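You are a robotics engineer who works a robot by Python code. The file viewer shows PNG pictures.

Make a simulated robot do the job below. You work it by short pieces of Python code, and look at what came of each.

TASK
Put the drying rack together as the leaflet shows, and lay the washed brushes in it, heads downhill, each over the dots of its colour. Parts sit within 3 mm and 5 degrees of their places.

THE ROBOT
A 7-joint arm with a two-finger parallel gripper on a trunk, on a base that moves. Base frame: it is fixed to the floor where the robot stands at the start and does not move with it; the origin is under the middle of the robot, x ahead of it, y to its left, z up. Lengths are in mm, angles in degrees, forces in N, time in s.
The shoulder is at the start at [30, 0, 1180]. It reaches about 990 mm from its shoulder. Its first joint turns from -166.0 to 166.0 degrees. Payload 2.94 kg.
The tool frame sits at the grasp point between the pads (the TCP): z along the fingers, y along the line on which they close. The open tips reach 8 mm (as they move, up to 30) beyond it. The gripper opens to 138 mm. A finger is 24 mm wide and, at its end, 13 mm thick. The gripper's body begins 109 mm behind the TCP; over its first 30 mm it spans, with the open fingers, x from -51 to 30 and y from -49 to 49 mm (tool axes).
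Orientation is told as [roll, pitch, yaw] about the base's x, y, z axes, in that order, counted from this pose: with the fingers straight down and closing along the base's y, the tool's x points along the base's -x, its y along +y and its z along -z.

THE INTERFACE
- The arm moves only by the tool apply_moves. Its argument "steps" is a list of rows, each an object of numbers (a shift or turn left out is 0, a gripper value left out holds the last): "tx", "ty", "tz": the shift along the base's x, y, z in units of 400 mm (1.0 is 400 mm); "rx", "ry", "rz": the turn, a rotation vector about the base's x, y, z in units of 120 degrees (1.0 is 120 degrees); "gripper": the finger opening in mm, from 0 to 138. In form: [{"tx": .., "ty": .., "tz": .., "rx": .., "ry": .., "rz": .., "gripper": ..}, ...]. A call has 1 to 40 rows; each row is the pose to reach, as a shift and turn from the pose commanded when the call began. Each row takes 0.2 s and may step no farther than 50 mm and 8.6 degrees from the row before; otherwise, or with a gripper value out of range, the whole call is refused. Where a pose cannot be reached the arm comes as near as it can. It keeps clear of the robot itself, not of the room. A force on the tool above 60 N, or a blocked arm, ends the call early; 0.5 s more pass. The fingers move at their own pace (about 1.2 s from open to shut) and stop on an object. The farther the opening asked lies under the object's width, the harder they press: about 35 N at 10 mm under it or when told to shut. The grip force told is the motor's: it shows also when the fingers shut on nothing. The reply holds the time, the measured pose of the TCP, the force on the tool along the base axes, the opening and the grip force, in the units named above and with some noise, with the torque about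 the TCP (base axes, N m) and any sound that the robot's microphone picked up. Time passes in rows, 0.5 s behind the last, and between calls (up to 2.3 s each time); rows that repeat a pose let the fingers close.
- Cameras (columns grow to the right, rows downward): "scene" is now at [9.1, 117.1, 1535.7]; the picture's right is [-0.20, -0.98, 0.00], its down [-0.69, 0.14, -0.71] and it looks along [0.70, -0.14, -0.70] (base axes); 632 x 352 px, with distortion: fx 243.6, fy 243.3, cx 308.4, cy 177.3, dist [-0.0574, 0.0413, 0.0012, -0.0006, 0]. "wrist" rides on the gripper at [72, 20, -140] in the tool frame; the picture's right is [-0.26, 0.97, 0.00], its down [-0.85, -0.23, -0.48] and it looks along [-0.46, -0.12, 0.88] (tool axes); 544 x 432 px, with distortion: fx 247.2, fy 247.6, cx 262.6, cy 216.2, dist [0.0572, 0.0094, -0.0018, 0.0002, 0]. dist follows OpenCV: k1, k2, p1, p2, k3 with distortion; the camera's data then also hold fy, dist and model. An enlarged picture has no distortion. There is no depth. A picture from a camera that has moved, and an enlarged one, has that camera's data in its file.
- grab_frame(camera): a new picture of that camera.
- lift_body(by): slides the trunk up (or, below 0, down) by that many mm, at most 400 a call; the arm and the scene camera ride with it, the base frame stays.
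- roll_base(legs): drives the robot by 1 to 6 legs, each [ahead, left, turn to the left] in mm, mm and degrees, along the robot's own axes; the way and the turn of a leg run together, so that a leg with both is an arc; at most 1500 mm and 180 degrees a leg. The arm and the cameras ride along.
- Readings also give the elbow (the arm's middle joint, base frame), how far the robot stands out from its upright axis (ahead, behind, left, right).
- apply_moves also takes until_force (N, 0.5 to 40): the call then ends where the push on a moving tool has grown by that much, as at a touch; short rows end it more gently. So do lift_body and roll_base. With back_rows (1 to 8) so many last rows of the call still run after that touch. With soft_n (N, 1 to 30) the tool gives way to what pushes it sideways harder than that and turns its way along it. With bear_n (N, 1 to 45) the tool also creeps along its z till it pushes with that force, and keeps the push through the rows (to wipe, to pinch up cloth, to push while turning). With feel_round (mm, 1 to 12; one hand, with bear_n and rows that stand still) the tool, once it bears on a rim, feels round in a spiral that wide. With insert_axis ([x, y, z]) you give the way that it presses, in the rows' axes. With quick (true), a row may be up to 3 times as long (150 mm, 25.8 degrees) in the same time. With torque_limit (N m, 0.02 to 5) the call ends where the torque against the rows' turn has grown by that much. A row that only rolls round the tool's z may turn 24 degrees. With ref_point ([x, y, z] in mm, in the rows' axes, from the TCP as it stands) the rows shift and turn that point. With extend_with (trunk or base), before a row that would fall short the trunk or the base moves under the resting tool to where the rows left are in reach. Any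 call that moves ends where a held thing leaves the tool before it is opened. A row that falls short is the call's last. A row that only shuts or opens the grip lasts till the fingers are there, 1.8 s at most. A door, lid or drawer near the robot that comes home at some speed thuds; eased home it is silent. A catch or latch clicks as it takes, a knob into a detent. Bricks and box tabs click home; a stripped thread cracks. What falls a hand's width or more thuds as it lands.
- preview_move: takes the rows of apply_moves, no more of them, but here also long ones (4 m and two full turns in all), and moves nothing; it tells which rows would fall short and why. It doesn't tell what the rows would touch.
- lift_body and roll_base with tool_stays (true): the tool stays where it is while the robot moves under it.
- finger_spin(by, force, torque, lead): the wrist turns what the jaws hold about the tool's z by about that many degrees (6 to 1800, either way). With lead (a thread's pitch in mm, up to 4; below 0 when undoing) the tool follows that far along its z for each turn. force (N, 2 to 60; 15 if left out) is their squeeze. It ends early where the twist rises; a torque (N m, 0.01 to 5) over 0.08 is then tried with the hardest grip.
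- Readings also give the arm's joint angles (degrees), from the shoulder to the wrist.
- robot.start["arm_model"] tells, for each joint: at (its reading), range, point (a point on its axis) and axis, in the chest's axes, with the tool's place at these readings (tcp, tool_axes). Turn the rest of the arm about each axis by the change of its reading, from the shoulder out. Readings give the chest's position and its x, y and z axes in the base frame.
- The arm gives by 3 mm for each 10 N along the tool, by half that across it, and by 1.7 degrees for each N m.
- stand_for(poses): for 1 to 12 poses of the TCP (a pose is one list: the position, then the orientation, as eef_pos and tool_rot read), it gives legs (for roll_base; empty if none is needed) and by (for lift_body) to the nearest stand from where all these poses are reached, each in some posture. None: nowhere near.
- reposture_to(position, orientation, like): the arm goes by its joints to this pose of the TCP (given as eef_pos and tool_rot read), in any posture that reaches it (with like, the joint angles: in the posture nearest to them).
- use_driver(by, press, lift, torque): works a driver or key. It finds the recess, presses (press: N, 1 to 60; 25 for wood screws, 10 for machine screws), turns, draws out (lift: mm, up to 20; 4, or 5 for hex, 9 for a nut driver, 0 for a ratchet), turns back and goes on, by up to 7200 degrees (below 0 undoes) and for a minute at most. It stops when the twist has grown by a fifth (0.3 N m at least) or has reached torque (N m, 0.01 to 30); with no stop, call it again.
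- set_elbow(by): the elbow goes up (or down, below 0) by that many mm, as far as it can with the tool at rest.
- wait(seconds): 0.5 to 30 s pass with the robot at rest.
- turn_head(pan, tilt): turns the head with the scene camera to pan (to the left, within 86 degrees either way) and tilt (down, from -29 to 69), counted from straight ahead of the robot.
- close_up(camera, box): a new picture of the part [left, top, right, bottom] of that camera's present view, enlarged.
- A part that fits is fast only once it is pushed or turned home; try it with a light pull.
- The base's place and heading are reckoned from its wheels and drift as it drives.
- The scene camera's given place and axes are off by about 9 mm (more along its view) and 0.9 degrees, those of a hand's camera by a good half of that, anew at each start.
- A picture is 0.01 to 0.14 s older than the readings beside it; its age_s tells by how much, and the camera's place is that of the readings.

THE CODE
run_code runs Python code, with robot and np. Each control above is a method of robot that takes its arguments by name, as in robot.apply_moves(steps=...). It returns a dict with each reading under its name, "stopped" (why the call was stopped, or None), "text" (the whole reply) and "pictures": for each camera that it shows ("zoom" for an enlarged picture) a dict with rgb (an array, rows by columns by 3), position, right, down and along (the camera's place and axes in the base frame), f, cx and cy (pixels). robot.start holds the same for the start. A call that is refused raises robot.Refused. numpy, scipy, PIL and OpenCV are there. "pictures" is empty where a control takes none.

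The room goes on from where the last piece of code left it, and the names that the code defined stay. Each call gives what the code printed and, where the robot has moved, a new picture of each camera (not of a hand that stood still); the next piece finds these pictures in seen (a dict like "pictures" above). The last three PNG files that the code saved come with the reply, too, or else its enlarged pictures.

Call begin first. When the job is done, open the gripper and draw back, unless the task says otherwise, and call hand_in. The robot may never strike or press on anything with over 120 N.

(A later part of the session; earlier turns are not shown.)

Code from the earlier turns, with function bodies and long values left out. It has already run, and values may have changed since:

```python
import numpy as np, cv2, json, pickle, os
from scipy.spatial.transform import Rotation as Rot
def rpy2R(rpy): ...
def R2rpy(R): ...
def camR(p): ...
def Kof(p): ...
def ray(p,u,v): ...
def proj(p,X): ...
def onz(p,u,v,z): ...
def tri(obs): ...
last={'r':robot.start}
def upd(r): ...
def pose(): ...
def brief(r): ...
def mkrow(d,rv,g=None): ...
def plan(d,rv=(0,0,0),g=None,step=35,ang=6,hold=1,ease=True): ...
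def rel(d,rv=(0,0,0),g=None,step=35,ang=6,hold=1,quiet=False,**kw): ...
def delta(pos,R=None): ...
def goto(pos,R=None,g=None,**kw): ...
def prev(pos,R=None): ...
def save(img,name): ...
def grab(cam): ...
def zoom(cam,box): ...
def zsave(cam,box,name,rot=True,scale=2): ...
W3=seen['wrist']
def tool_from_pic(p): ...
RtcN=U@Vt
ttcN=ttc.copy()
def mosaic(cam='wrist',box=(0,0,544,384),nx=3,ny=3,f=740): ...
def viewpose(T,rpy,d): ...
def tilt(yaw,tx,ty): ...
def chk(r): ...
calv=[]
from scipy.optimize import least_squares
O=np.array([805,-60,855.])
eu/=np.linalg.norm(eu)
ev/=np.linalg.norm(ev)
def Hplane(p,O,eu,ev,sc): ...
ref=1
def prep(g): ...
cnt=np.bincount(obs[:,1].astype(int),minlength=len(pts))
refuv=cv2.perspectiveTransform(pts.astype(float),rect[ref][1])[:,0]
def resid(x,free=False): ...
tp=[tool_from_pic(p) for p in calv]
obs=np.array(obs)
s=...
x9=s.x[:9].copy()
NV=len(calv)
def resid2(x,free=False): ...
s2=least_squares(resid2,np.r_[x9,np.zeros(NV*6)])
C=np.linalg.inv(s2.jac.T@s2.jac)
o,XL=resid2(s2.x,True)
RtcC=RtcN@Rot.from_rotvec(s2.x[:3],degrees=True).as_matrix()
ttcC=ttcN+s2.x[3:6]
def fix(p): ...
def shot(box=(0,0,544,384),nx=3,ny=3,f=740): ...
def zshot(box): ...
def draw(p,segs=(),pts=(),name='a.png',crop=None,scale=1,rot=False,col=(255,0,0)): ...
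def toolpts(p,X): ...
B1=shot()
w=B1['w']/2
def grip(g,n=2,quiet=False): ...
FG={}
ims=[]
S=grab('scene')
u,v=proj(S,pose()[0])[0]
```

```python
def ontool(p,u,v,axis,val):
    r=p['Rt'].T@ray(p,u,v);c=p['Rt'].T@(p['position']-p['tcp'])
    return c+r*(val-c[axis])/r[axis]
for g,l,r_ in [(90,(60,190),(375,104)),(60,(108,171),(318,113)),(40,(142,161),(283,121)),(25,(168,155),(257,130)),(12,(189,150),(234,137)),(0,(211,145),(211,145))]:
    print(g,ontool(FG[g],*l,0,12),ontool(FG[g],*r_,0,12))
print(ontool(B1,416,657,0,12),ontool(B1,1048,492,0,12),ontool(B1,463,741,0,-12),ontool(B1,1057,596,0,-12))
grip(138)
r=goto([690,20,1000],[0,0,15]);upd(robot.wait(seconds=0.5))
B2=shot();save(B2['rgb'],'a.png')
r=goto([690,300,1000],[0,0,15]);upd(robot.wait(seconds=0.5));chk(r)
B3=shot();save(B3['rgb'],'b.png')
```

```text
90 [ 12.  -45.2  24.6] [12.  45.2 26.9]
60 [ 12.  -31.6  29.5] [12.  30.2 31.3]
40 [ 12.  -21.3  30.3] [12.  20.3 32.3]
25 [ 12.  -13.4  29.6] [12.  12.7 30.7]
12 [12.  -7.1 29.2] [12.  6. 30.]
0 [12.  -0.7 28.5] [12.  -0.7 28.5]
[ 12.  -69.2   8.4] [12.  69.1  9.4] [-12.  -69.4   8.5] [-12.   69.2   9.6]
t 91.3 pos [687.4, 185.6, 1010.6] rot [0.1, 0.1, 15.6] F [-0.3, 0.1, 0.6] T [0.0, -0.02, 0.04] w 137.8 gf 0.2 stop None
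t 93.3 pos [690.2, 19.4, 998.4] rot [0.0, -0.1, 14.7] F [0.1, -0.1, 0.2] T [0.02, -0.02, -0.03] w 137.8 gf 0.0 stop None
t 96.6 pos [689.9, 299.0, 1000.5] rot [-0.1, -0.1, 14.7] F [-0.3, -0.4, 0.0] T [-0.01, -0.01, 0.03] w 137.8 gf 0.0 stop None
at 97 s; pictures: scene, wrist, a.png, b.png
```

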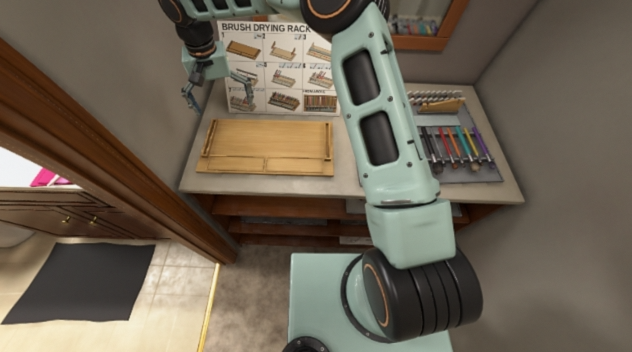

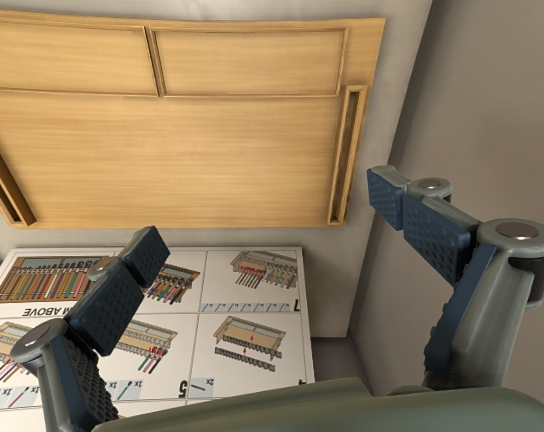

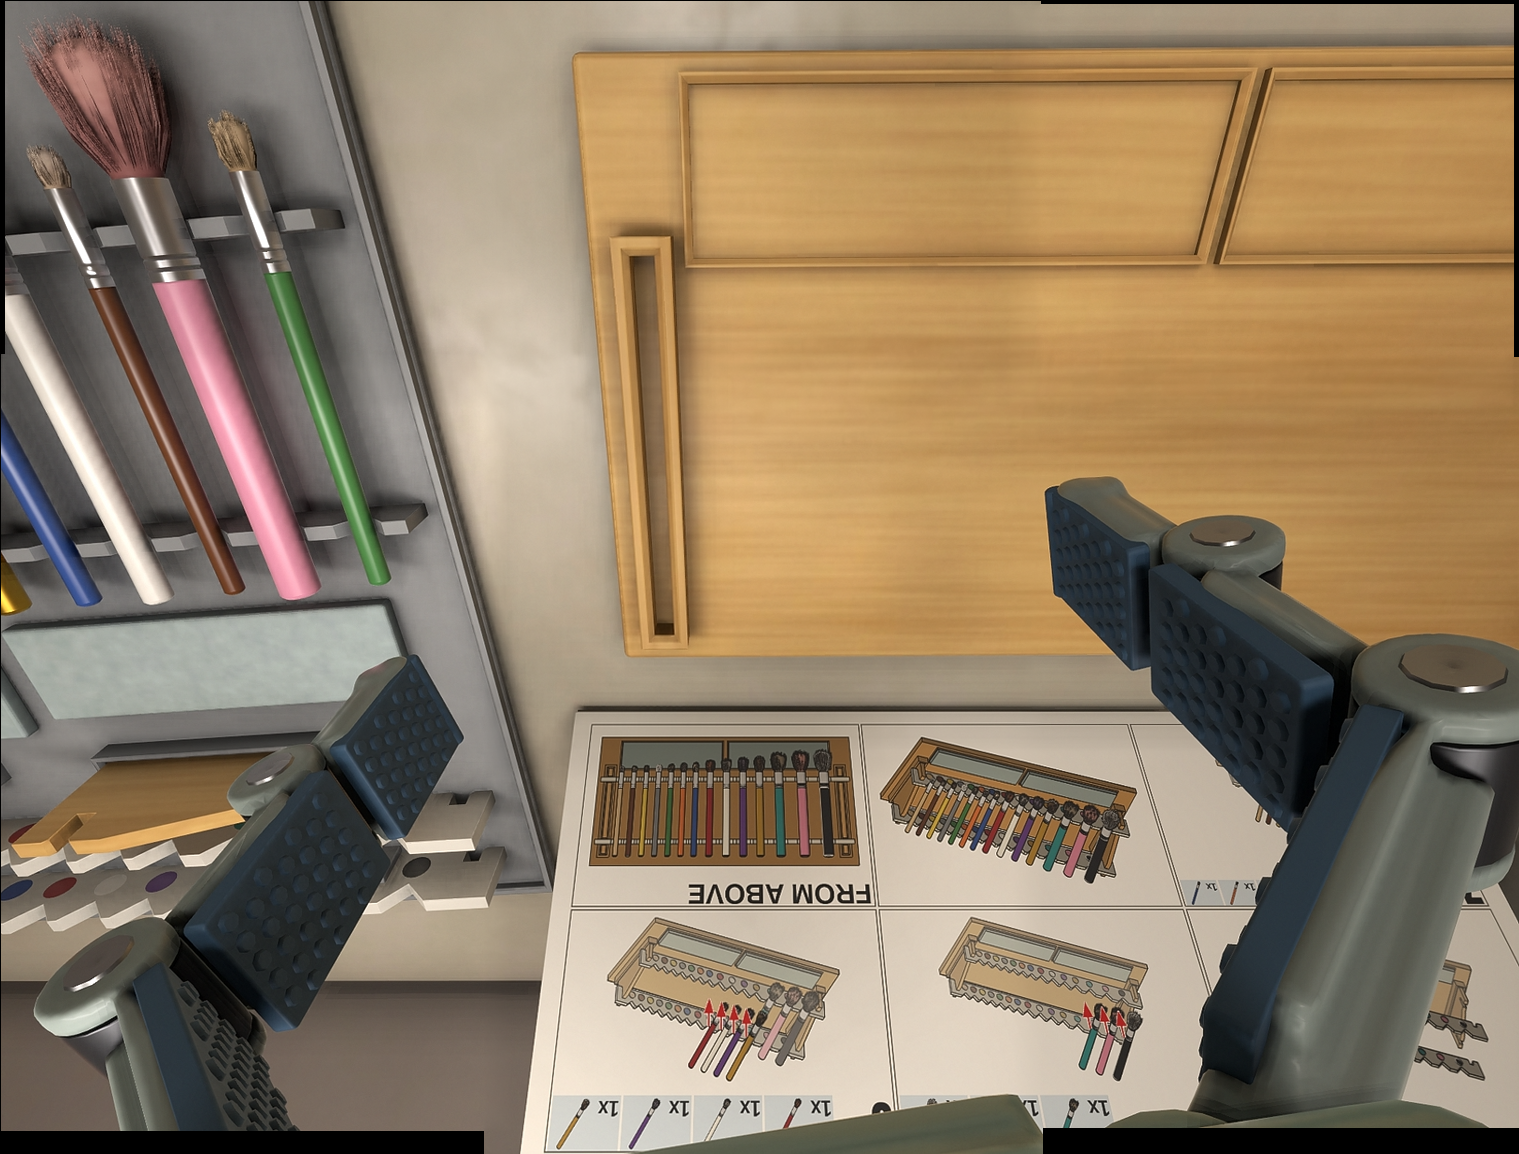

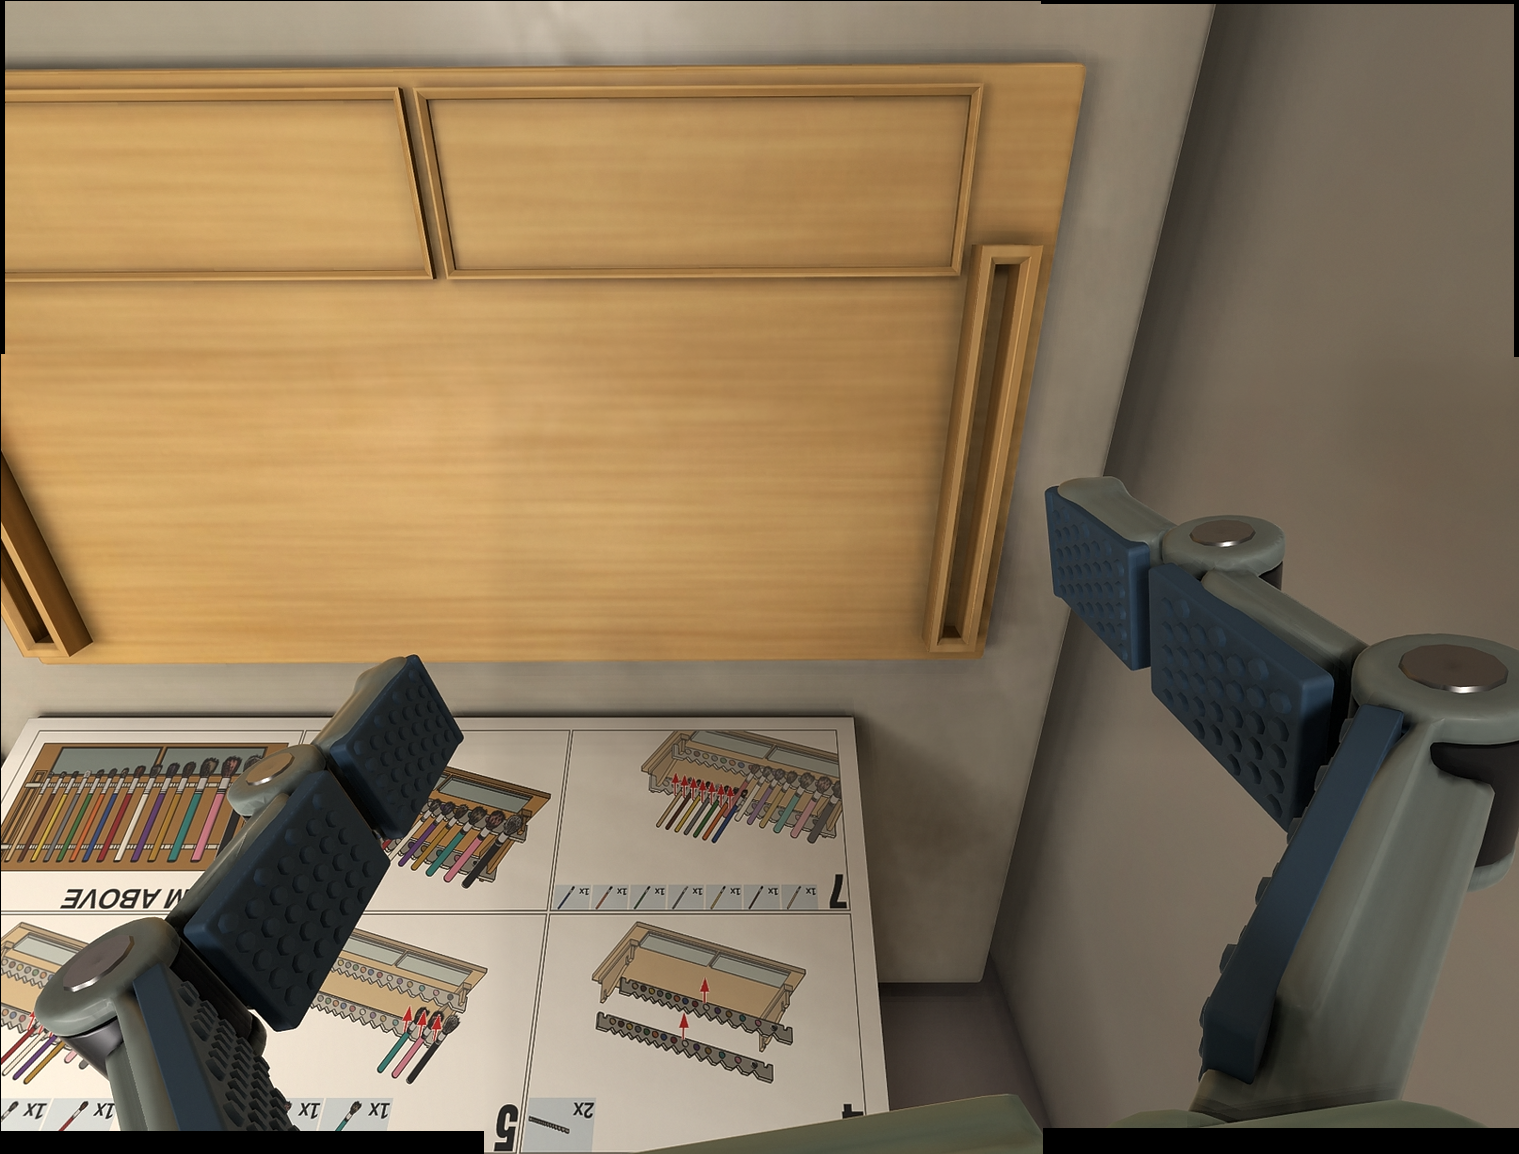

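```python
for n,o in dict(FR=[(B1,106,76),(B2,573,53)],FL=[(B1,1403,88),(B3,1085,65)],BR=[(B1,289,653),(B2,626,656),(B3,42,662)],
 sRf1=[(B1,158,251),(B2,610,237)],sRf2=[(B1,218,251),(B2,671,237)],sRb1=[(B1,291,646),(B2,643,648),(B3,22,656)],sRb2=[(B1,329,646),(B2,689,648),(B3,70,656)],
 sLf1=[(B1,1286,258),(B3,981,245)],sLf2=[(B1,1347,259),(B3,1044,246)],
 pRf=[(B1,201,96),(B2,679,72)],pRm=[(B1,750,99),(B2,1258,68),(B3,399,88)],pRmb=[(B1,748,283),(B2,1214,264),(B3,432,279)],pLm=[(B1,765,100),(B2,1272,68),(B3,414,88)],pLf=[(B1,1309,104),(B3,984,84)],
 pRin=[(B1,215,107),(B2,689,84)],pRmin=[(B1,741,111),(B2,1239,80),(B3,396,100)],
 ).items(): print(n,*tri(o))
print(onz(B3,983,658,846))
```

```text
FR [564.5 -28.8 830.3] [0. 0.]
FL [570.3 419.4 832. ] [0.5 0.5]
BR [793.5 -31.6 830.8] [0.3 0.6 0.5]
sRf1 [617.8 -19.4 847. ] [0.1 0.1]
sRf2 [618.    1.3 845.8] [0. 0.]
sRb1 [780.6 -20.3 846.6] [1.2 1.  1.1]
sRb2 [781.   -0.5 846.6] [0.8 0.9 1. ]
sLf1 [622.5 388.9 844.1] [0.4 0.4]
sLf2 [623.  410.6 845.3] [0.5 0.5]
pRf [571.1   6.  837.3] [0. 0.]
pRm [573.2 193.  836.2] [0.6 0.3 0.9]
pRmb [630.1 192.9 839.9] [0.8 0.5 0.9]
pLm [573.3 197.9 835.7] [0.4 0.4 0.8]
pLf [575.3 385.6 836.2] [0.6 0.6]
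pRin [574.1   9.  836.1] [0. 0.]
pRmin [575.9 189.9 832.5] [0.4 0.5 0.9]
[790.  412.8 846. ]
at 97 s; pictures: none, as the robot has not moved
```

```python
# leaflet texture in its true plane
xs=s2.x;nL=np.cross(eu,ev)+xs[6]*eu/57+xs[7]*ev/57;nL/=np.linalg.norm(nL);oL=O+nL*xs[8]
def camfit(i):
    P,R=tp[i];ee=xs[9:].reshape(NV,6)[i];R2=Rot.from_rotvec(ee[3:],degrees=True).as_matrix()@R
    q=dict(calv[i]);Rc=R2@RtcC;q.update(position=P+ee[:3]+R2@ttcC,right=Rc[:,0],down=Rc[:,1],along=Rc[:,2]);return q
Lu=np.array([0,1.,0]);Lu-=nL*(Lu@nL);Lu/=np.linalg.norm(Lu);Lv=np.cross(nL,Lu);Lv*=np.sign(Lv[2])
cen=XL.mean(0);LO=cen-nL*((cen-oL)@nL)-230*Lu-150*Lv
LS=2.0;LW,LH=920,700
def leafrect(p): 
    H=Hplane(p,LO,Lu,Lv,LS)
    return cv2.warpPerspective(cv2.cvtColor(p['rgb'],cv2.COLOR_RGB2GRAY),H,(LW,LH),flags=cv2.INTER_CUBIC|cv2.WARP_INVERSE_MAP),H
st_=np.array([prep(leafrect(camfit(i))[0]) for i in (0,1,2,3,12,13,15,16,18)])
Lref=np.median(st_,0).astype(np.uint8);save(Lref,'a.png')
Lp=np.c_[(XL-LO)@Lu,(XL-LO)@Lv]*LS;Lp=Lp[cnt>=4].astype(np.float32).reshape(-1,1,2)
LX=LO+np.outer(Lp[:,0,0]/LS,Lu)+np.outer(Lp[:,0,1]/LS,Lv)
def shifted(p,e):
    q=dict(p);Rd=Rot.from_rotvec(e[3:],degrees=True).as_matrix()
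    q['tcp']=p['tcp']+e[:3];q['Rt']=Rd@p['Rt'];q['position']=q['tcp']+Rd@(p['position']-p['tcp'])
    for k in ('right','down','along'): q[k]=Rd@p[k]
    return q
def reg(p,prior=(1.,0.1),verbose=True,e0=None):
    e=np.zeros(6) if e0 is None else np.array(e0,float)
    for it in range(3):
        q=shifted(p,e);g,H=leafrect(q);g=prep(g)
        t,st,_=cv2.calcOpticalFlowPyrLK(Lref,g,Lp,None,winSize=(25,25),maxLevel=2 if it==0 else 0)
        ok=[]
        for j in range(len(Lp)):
            if not st[j] or np.linalg.norm(t[j]-Lp[j])>(30 if it==0 else 3): continue
            if not(13<t[j,0,0]<LW-13 and 13<t[j,0,1]<LH-13): continue
            A=cv2.getRectSubPix(Lref,(25,25),tuple(map(float,Lp[j,0]))).astype(float);B=cv2.getRectSubPix(g,(25,25),tuple(map(float,t[j,0]))).astype(float)
            if B.std()>1 and np.corrcoef(A.ravel(),B.ravel())[0,1]>0.85: ok.append(j)
        if len(ok)<12:
            if verbose: print('reg failed',len(ok))
            return dict(p,err=None)
        uv=cv2.perspectiveTransform(t[ok].astype(float),H)[:,0]
        f=lambda e:np.r_[((proj(shifted(p,e),LX[ok])-uv)/(0.15*p['f']/500)).ravel(),e[:3]/prior[0],e[3:]/prior[1]]
        s=least_squares(f,e,loss='soft_l1');e=s.x
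    if verbose: print('reg n',len(ok),'e',np.round(e,2).tolist(),'rms',round(float(np.std(s.fun[:-6])*0.15),2))
    q=shifted(p,e);q['err']=e;return q
B1r,B2r,B3r=reg(B1),reg(B2),reg(B3)
np.set_printoptions(precision=2)
r=goto([720,185,1000],[0,0,15]);upd(robot.wait(seconds=0.5))
for d in [(0,0,0),(1,0,0),(1,0,0),(-1,0,0),(-1,0,0),(0,1,0),(0,1,0),(0,-1,0),(0,-1,0),(0,0,1),(0,0,-1),(0,0,-10),(0,0,10)]:
    r=rel(d,quiet=True,hold=2);z=reg(zshot([140,200,400,380]),verbose=False)
    print(d,r['eef_pos'],r['tool_rot'],z['tcp'],z['err'])
```

```text
reg n 187 e [-0.07, -0.72, -0.86, -0.06, 0.11, -0.02] rms 0.12
reg n 165 e [-0.07, -0.38, 0.55, -0.1, 0.09, 0.02] rms 0.04
reg n 144 e [-1.16, -1.5, -0.3, -0.04, 0.1, -0.04] rms 0.05
t 98.6 pos [720.3, 185.9, 999.4] rot [0.0, 0.0, 15.3] F [-0.3, -0.9, 0.5] T [0.04, 0.0, 0.0] w 137.8 gf 0.0 stop None
(0, 0, 0) [719.1, 186.4, 998.3] [-0.1, 0.1, 15.3] [ 720.91  186.67 1000.69] [ 0.11 -0.78  0.92 -0.01  0.1   0.09]
(1, 0, 0) [721.1, 186.0, 999.4] [-0.1, 0.1, 15.3] [ 721.97  185.61 1000.65] [-0.07 -0.09  0.56 -0.05  0.03 -0.02]
(1, 0, 0) [721.5, 184.8, 998.0] [-0.1, 0.1, 15.3] [ 723.01  185.66 1000.67] [ 0.89  0.24 -0.36 -0.    0.08  0.05]
(-1, 0, 0) [721.5, 184.7, 998.0] [-0.1, 0.1, 15.3] [ 722.98  185.61 1000.69] [ 0.85  0.3  -0.34 -0.    0.07  0.05]
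(-1, 0, 0) [722.6, 185.5, 997.8] [-0.1, 0.1, 15.3] [ 721.93  185.62 1000.65] [-0.05 -0.39 -0.61  0.05 -0.01 -0.04]
(0, 1, 0) [720.8, 186.1, 999.7] [-0.1, 0.1, 15.3] [ 721.96  186.68 1000.76] [ 1.61 -0.1   0.55 -0.08  0.11  0.05]
(0, 1, 0) [721.2, 188.1, 999.8] [-0.1, 0.1, 15.3] [ 721.98  187.71 1000.69] [ 0.48 -0.66  0.12 -0.07  0.09 -0.06]
(0, -1, 0) [721.3, 186.8, 998.9] [-0.1, 0.1, 15.3] [ 721.97  186.68 1000.69] [ 0.15 -0.22  0.66 -0.11  0.06  0.09]
(0, -1, 0) [720.8, 186.6, 999.0] [-0.1, 0.1, 15.3] [ 721.98  185.64 1000.74] [ 0.55 -1.5  -0.09 -0.07  0.06 -0.  ]
(0, 0, 1) [720.6, 186.4, 1000.2] [-0.1, 0.1, 15.3] [ 722.04  186.41 1001.56] [-0.24 -0.23  1.46 -0.08  0.04  0.1 ]
(0, 0, -1) [721.1, 185.7, 997.3] [-0.1, 0.1, 15.3] [ 722.07  186.2  1000.36] [-0.67 -1.11  0.83 -0.04 -0.01 -0.03]
(0, 0, -10) [720.4, 185.5, 989.2] [-0.1, 0.1, 15.3] [721.97 186.03 990.39] [ 0.29  0.48  0.68 -0.02  0.07 -0.06]
(0, 0, 10) [719.9, 188.0, 998.7] [-0.1, 0.1, 15.3] [ 721.22  187.56 1000.42] [0.53 0.17 1.01 0.01 0.03 0.  ]
at 108 s; pictures: scene, wrist, a.png
```

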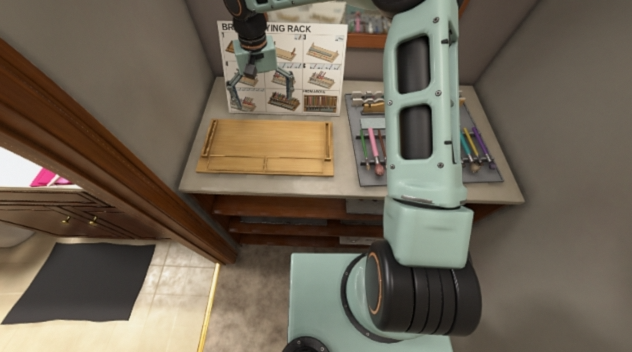

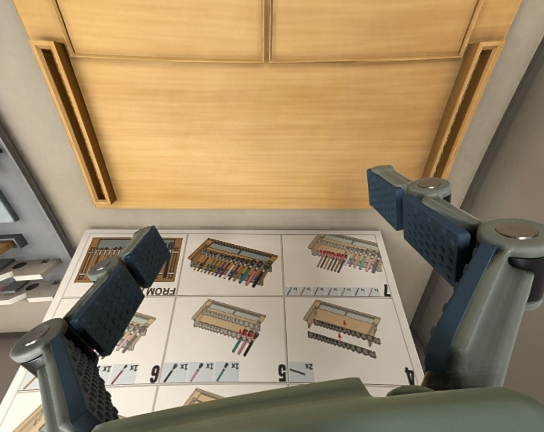

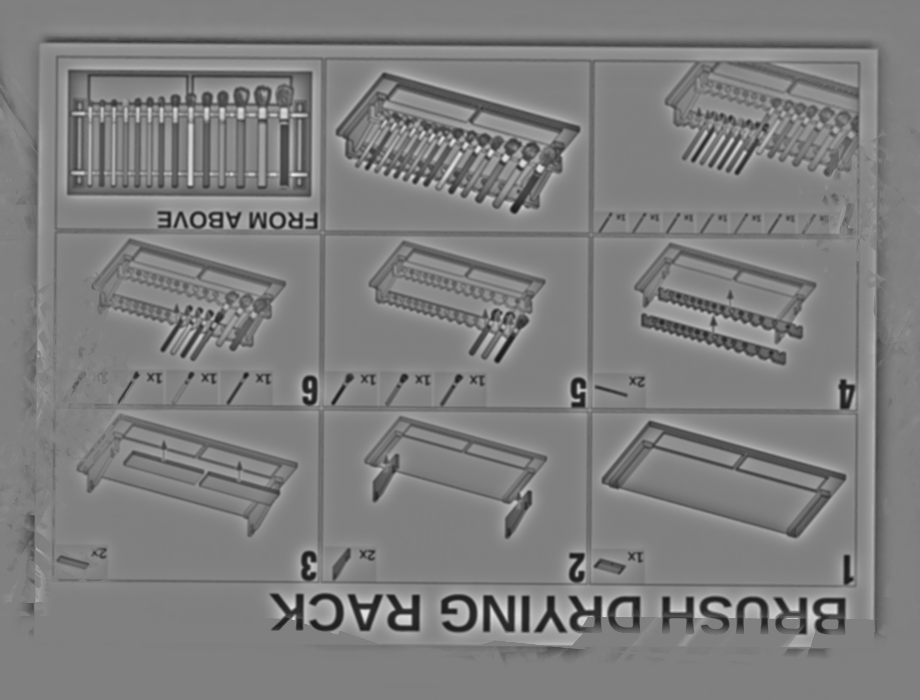

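```python
B1,B2,B3=B1r,B2r,B3r
for n,o in dict(FR=[(B1,106,76),(B2,573,53)],FL=[(B1,1403,88),(B3,1085,65)],BR=[(B1,289,653),(B2,626,656),(B3,42,662)],
 sRf1=[(B1,158,251),(B2,610,237)],sRf2=[(B1,218,251),(B2,671,237)],sRb1=[(B1,291,646),(B2,643,648),(B3,22,656)],sRb2=[(B1,329,646),(B2,689,648),(B3,70,656)],
 sLf1=[(B1,1286,258),(B3,981,245)],sLf2=[(B1,1347,259),(B3,1044,246)],
 pRf=[(B1,201,96),(B2,679,72)],pRm=[(B1,750,99),(B2,1258,68),(B3,399,88)],pRmb=[(B1,748,283),(B2,1214,264),(B3,432,279)],pLm=[(B1,765,100),(B2,1272,68),(B3,414,88)],pLf=[(B1,1309,104),(B3,984,84)],
 pRin=[(B1,215,107),(B2,689,84)],pRmin=[(B1,741,111),(B2,1239,80),(B3,396,100)],
 ).items(): print(n,*tri(o))
def ortho(p,O_,a,b,ra,rb,s=5,grid=10,name=None,lab=True):
    # picture on the plane O_+u*a+v*b ; columns = u, rows = v
    O_=np.array(O_,float);a=np.array(a,float);b=np.array(b,float)
    su=np.sign(ra[1]-ra[0]);sv=np.sign(rb[1]-rb[0])
    Wd=int(abs(ra[1]-ra[0])*s);Hd=int(abs(rb[1]-rb[0])*s)
    H=Kof(p)@camR(p).T@np.stack([su*a/s,sv*b/s,O_+ra[0]*a+rb[0]*b-p['position']],1)
    im=cv2.warpPerspective(p['rgb'],H,(Wd,Hd),flags=cv2.INTER_CUBIC|cv2.WARP_INVERSE_MAP)
    if grid:
        ov=im.copy()
        for u in np.arange(np.ceil(min(ra)/grid)*grid,max(ra),grid):
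            x=int(round((u-ra[0])*su*s));cv2.line(ov,(x,0),(x,Hd),(0,255,255),1)
        for v in np.arange(np.ceil(min(rb)/grid)*grid,max(rb),grid):
            y=int(round((v-rb[0])*sv*s));cv2.line(ov,(0,y),(Wd,y),(0,255,255),1)
        im=cv2.addWeighted(ov,0.3,im,0.7,0)
        k=grid*max(1,int(np.ceil(40/(grid*s))))
        for u in np.arange(np.ceil(min(ra)/k)*k,max(ra),k):
            x=int(round((u-ra[0])*su*s));cv2.putText(im,'%g'%u,(x+1,11),0,0.38,(0,255,255),1,cv2.LINE_AA)
        for v in np.arange(np.ceil(min(rb)/k)*k,max(rb),k):
            y=int(round((v-rb[0])*sv*s));cv2.putText(im,'%g'%v,(1,y-2),0,0.38,(0,255,255),1,cv2.LINE_AA)
    if name: save(im,name)
    return im
def top(p,z,xr,yr,s=5,grid=10,name=None):
    return ortho(p,[0,0,z],[0,1,0],[1,0,0],(max(yr),min(yr)),(max(xr),min(xr)),s,grid,name)
save(np.hstack([top(B3,846,(610,795),(380,420),6),top(B1,846,(610,795),(380,420),6),top(B2,846,(610,795),(-30,10),6),top(B1,846,(610,795),(-30,10),6)]),'a.png')
```

```text
FR [563.95 -29.73 829.82] [0.02 0.02]
FL [569.56 417.53 832.62] [0.05 0.05]
BR [791.99 -31.88 831.85] [0.28 0.23 0.36]
sRf1 [617.39 -20.27 846.52] [0.04 0.04]
sRf2 [617.63   0.53 845.47] [0.07 0.07]
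sRb1 [779.18 -20.55 847.6 ] [1.68 0.67 1.11]
sRb2 [779.5   -0.88 847.52] [0.34 0.17 0.23]
sLf1 [621.61 387.19 844.45] [0.11 0.11]
sLf2 [622.13 408.85 845.45] [0.01 0.01]
pRf [570.68   5.22 837.07] [0.05 0.05]
pRm [572.58 191.99 837.31] [0.2  0.05 0.16]
pRmb [629.26 191.85 840.96] [0.57 0.27 0.36]
pLm [572.66 196.9  836.86] [0.15 0.09 0.12]
pLf [574.62 383.8  836.97] [0.05 0.05]
pRin [573.67   8.24 835.86] [0.01 0.01]
pRmin [575.31 188.89 833.61] [0.03 0.14 0.13]
at 108 s; pictures: a.png
```

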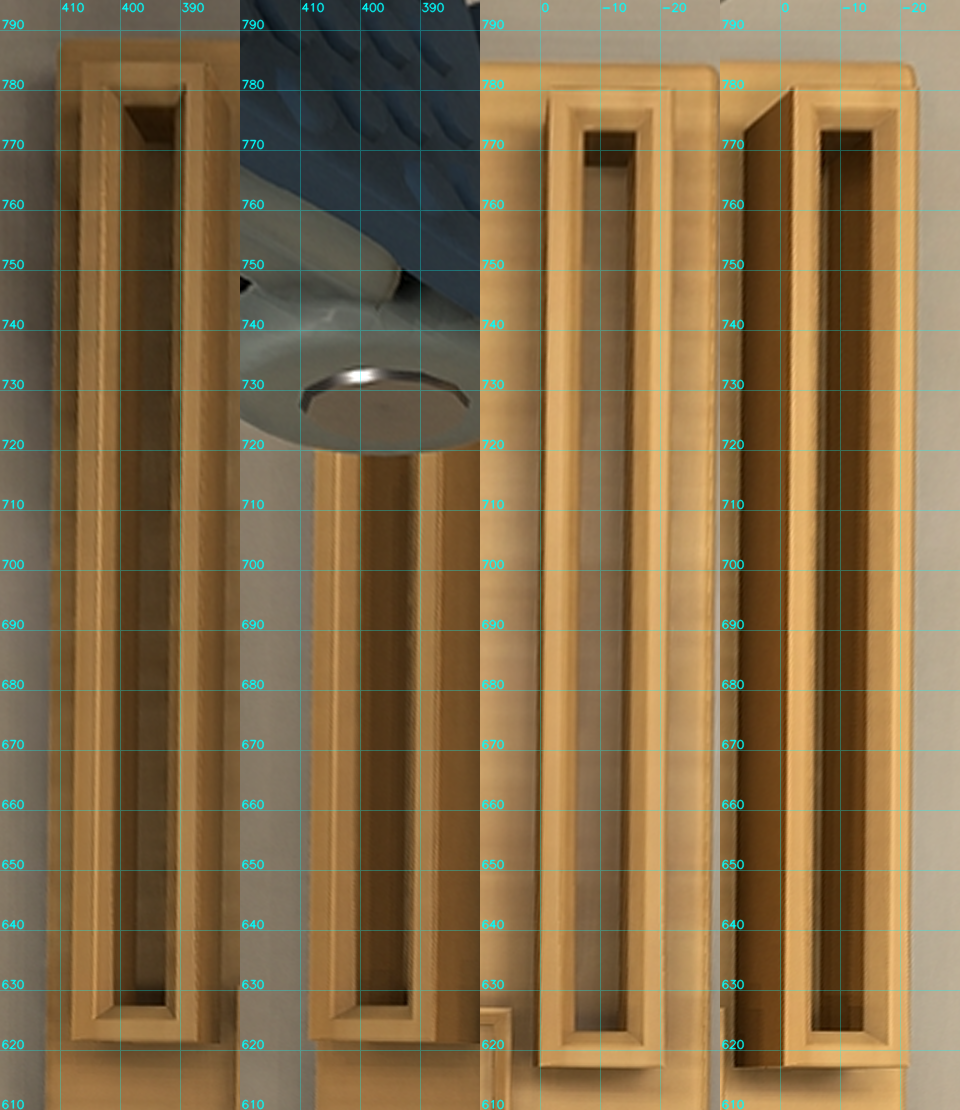

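```python
RK=np.array([701.0,193.1,0]);RKyaw=-0.6
def Rz(a): return Rot.from_euler('z',a,degrees=True).as_matrix()
def rk(u,v,z): return RK+Rz(RKyaw)@np.array([u,v,z],float)
def look(P,rp,**kw):
    r=goto(P,rp,quiet=True);chk(r)
    if r['stopped']: print('STOP',r['stopped'])
    r=upd(robot.wait(seconds=0.5));m=shot(**kw);m['eef']=(r['eef_pos'],r['tool_rot']);return m
r=goto([740,0,1040],[0,0,15])
M1=look([820,-180,1010],[0,-8,15]);M1=reg(M1);save(M1['rgb'],'a.png')
M2=look([810,-340,1010],[0,-8,15]);M2=reg(M2);save(M2['rgb'],'b.png')
```

```text
t 110.3 pos [741.2, -2.1, 1038.7] rot [0.0, 0.0, 15.3] F [-0.3, 0.1, -1.2] T [-0.01, -0.02, -0.01] w 137.8 gf 0.0 stop None
reg n 62 e [0.74, -0.35, -0.38, 0.05, 0.11, -0.02] rms 0.06
reg failed 9
at 115 s; pictures: scene, wrist, a.png, b.png
```

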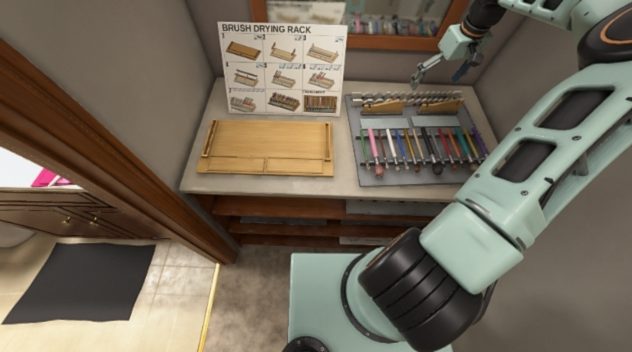

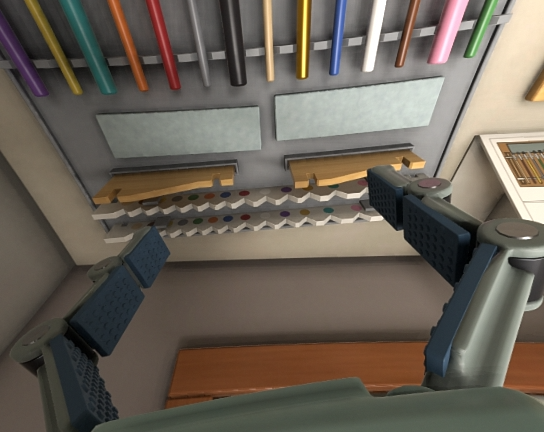

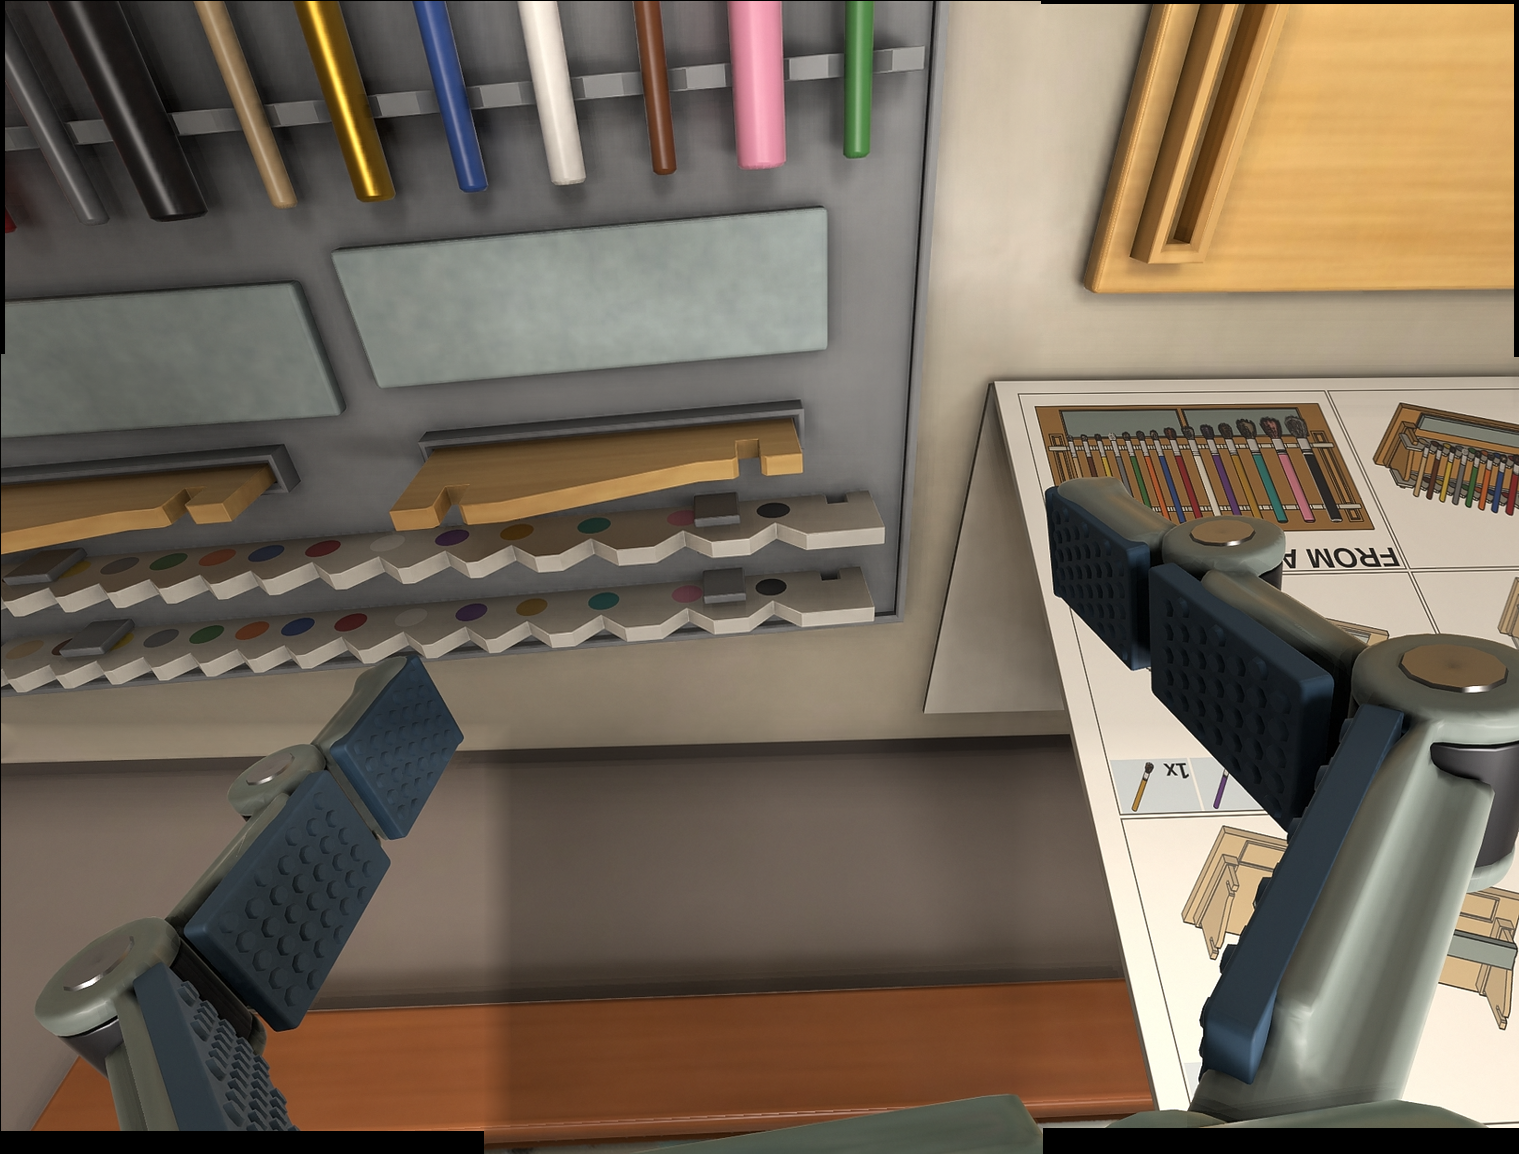

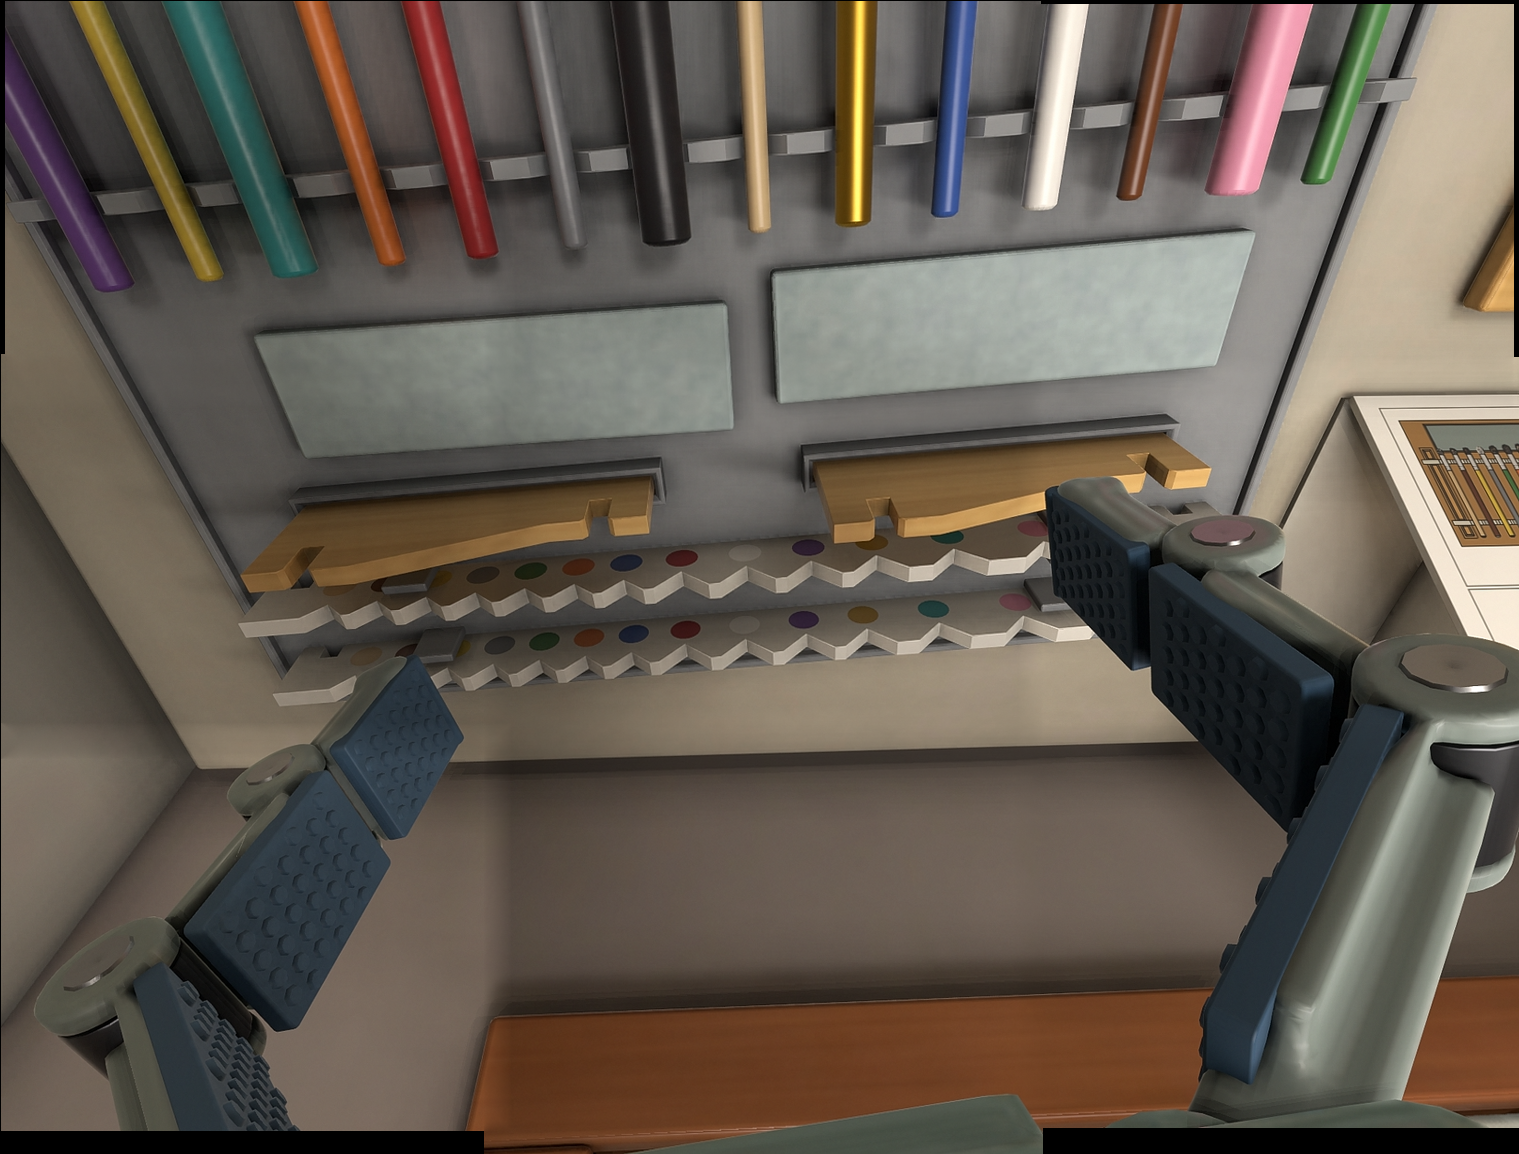

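```python
print(last['r']['elbow'],last['r']['joint angles'])
for n,o in dict(padA1=[(M1,826,208),(M2,1255,231)],padA2=[(M1,827,347),(M2,1217,364)],padA3=[(M1,333,253),(M2,774,273)],padA4=[(M1,380,387),(M2,780,402)],
 padB1=[(M1,293,285),(M2,726,305)],padB2=[(M1,339,414),(M2,733,428)],
 plA_low_f=[(M1,803,453),(M2,1210,468)],plA_low_b=[(M1,803,472),(M2,1202,485)],plA_hi_f=[(M1,391,511),(M2,834,525)],plA_hi_b=[(M1,396,530),(M2,834,543)],
 plB_low_f=[(M1,226,503),(M2,650,516)],
 dotred1=[(M1,322,548),(M2,682,558)],dotred2=[(M1,351,622),(M2,685,629)],dotteal2=[(M1,603,601),(M2,933,609)],wall=[(M2,195,768),(W3,66,310)]).items(): print(n,*tri(o))
print(onz(M2,195,768,822),onz(M2,1190,742,822))
M3=look([740,-300,960],[0,-30,15]);M3=reg(M3);save(M3['rgb'],'a.png');print(last['r']['elbow'],last['r']['joint angles'])
```

```text
[431.9, -315.1, 1344.3] [51.2, 60.2, 54.0, 64.9, -44.0, 67.9, -17.4]
padA1 [ 761.49 -138.24  834.51] [0.22 0.22]
padA2 [ 809.47 -135.22  835.68] [0.21 0.21]
padA3 [ 772.48 -316.18  834.24] [0.49 0.49]
padA4 [ 820.62 -312.99  835.38] [0.39 0.39]
padB1 [ 783.09 -334.25  833.98] [0.25 0.25]
padB2 [ 831.03 -332.4   835.47] [0.38 0.38]
plA_low_f [ 838.54 -147.63  871.25] [0.15 0.15]
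plA_low_b [ 846.63 -147.13  869.87] [0.37 0.37]
plA_hi_f [ 847.47 -297.42  891.7 ] [0.19 0.19]
plA_hi_b [ 854.4  -297.16  892.97] [0.23 0.23]
plB_low_f [ 851.24 -366.54  872.89] [0.28 0.28]
dotred1 [ 889.65 -356.81  840.42] [0.23 0.23]
dotred2 [ 931.1  -357.69  838.71] [0.33 0.33]
dotteal2 [ 923.21 -236.26  839.89] [0.21 0.21]
wall [1009.62 -618.72  843.53] [5.77 5.77]
[1029.74 -645.9   822.  ] [1040.61  -57.38  822.  ]
reg n 47 e [-0.08, -0.85, 0.86, 0.01, 0.09, 0.05] rms 0.04
[308.8, -358.5, 1386.6] [74.4, 52.0, 57.0, 107.8, -50.2, 23.3, -8.8]
at 117 s; pictures: scene, wrist, a.png
```

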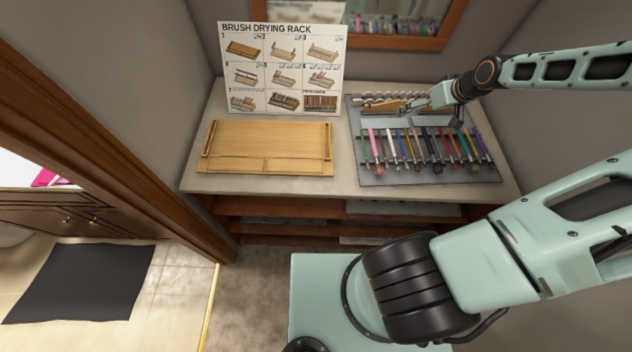

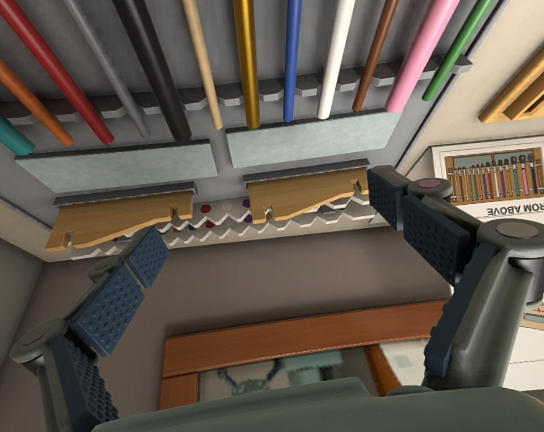

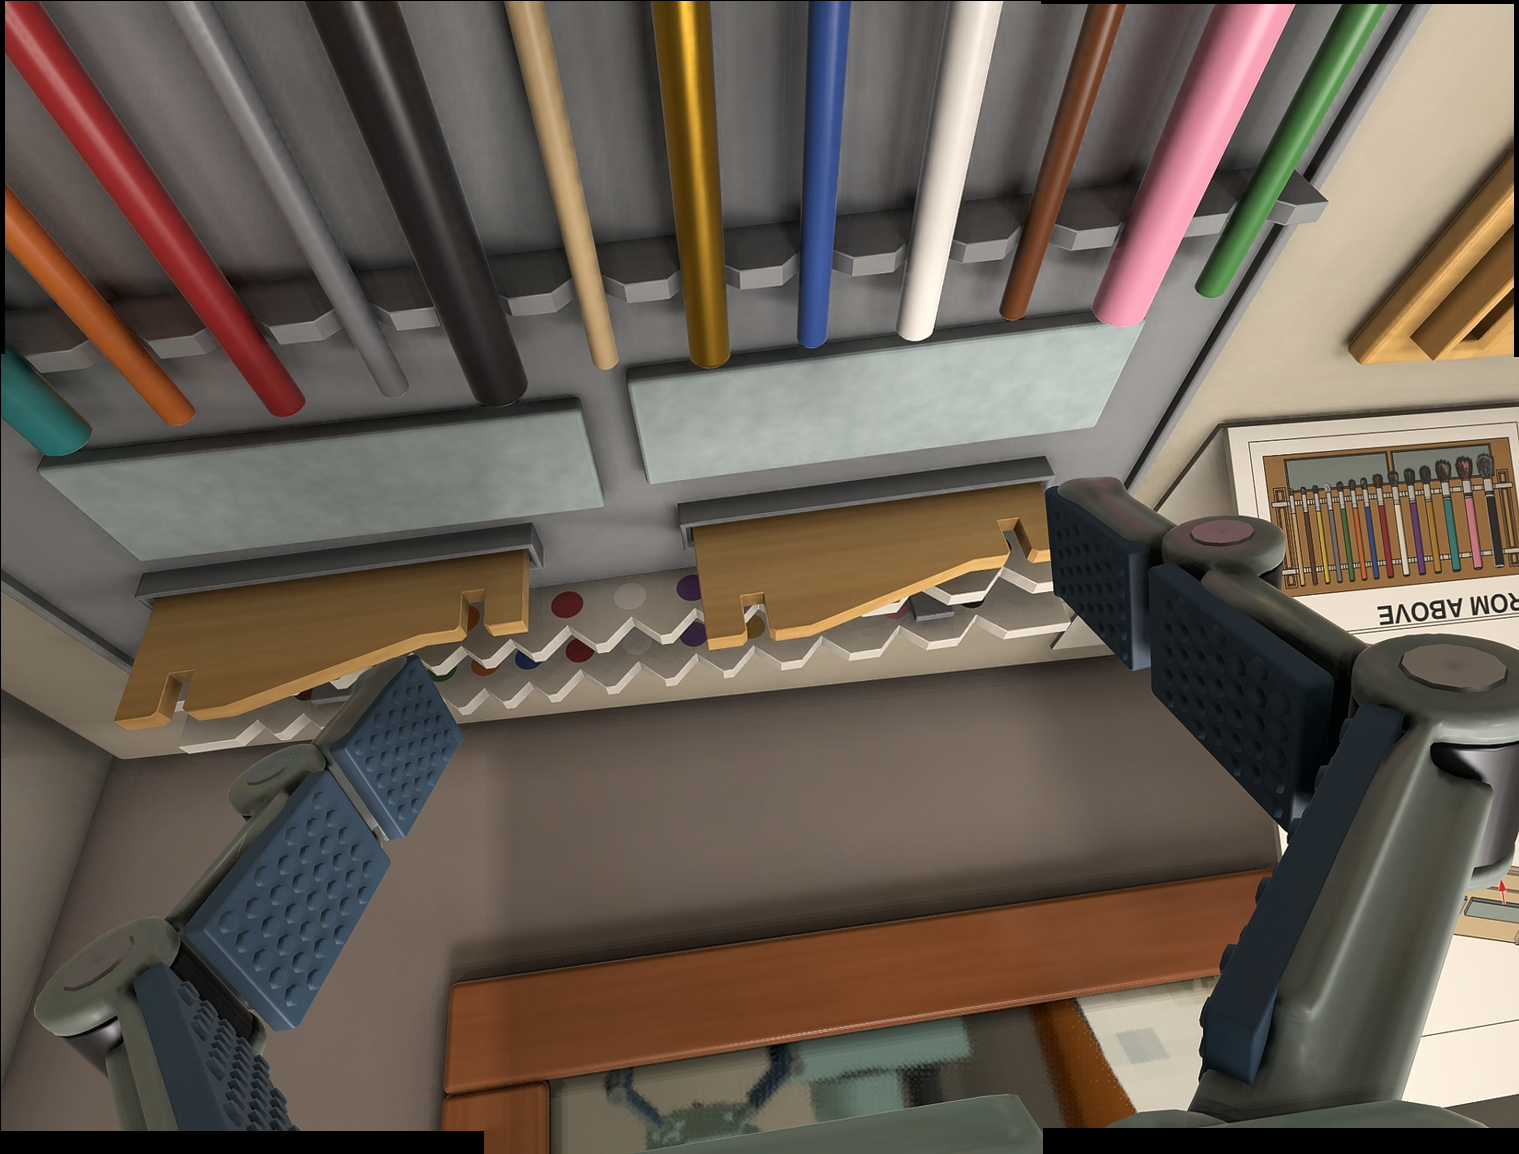

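```python
for n,o in dict(padA1=[(M1,826,208),(M2,1255,231),(M3,1145,320)],padA2=[(M1,827,347),(M2,1217,364),(M3,1093,427)],padA3=[(M1,333,253),(M2,774,273),(M3,628,382)],padA4=[(M1,380,387),(M2,780,402),(M3,650,483)],
 padB1=[(M1,293,285),(M2,726,305),(M3,582,410)],padB2=[(M1,339,414),(M2,733,428),(M3,603,504)],padB3=[(M2,257,337),(M3,39,470)],padB4=[(M2,306,457),(M3,142,561)],
 plA_hi_f=[(M1,391,511),(M2,834,525),(M3,710,641)],plA_hi_b=[(M1,396,530),(M2,834,543),(M3,711,649)],
 plB_low_f=[(M1,226,503),(M2,650,516),(M3,529,621)],plB_hi_f=[(M2,243,572),(M3,115,720)],
 dotred1=[(M1,322,548),(M2,682,558),(M3,567,604)],dotred2=[(M1,351,622),(M2,685,629),(M3,579,650)]).items(): print(n,*tri(o))
MTyaw=3.3
ma=Rz(MTyaw)@np.array([0,-1.,0]);mx=Rz(MTyaw)@np.array([1.,0,0]);ez=np.array([0,0,1.])
oA=np.array([838.4,-147.6,0])
save(np.vstack([ortho(p,oA,ma,ez,(-15,165),(900,820),6) for p in (M1,M3)]),'a.png')
save(np.vstack([ortho(p,oA,ma,ez,(205,385),(900,820),6) for p in (M2,M3)]),'b.png')
r=upd(robot.set_elbow(by=150));print(r['elbow'],r['joint angles'])
```

```text
padA1 [ 761.48 -138.91  836.2 ] [0.41 0.58 0.45]
padA2 [ 809.49 -135.77  836.41] [0.43 0.45 0.68]
padA3 [ 772.47 -316.22  835.14] [0.51 0.64 0.45]
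padA4 [ 820.55 -312.97  835.78] [0.35 0.44 0.13]
padB1 [ 782.94 -333.79  835.12] [0.2  0.59 0.45]
padB2 [ 831.13 -332.49  835.07] [0.43 0.36 0.1 ]
padB3 [ 789.7  -511.26  836.49] [0.19 0.19]
padB4 [ 837.13 -508.71  837.83] [0.12 0.12]
plA_hi_f [ 846.68 -296.98  893.75] [0.44 0.89 0.65]
plA_hi_b [ 854.11 -296.79  893.5 ] [0.27 0.51 0.55]
plB_low_f [ 850.78 -365.84  874.  ] [0.22 0.7  0.59]
plB_hi_f [ 857.44 -514.65  894.69] [0.06 0.06]
dotred1 [ 889.71 -356.85  840.29] [0.24 0.22 0.03]
dotred2 [ 930.49 -357.56  839.88] [0.47 0.53 0.53]
[392.0, -227.6, 1451.7] [39.0, 35.7, 8.2, 107.7, 48.9, 22.8, -91.1]
at 120 s; pictures: scene, wrist, a.png, b.png
```

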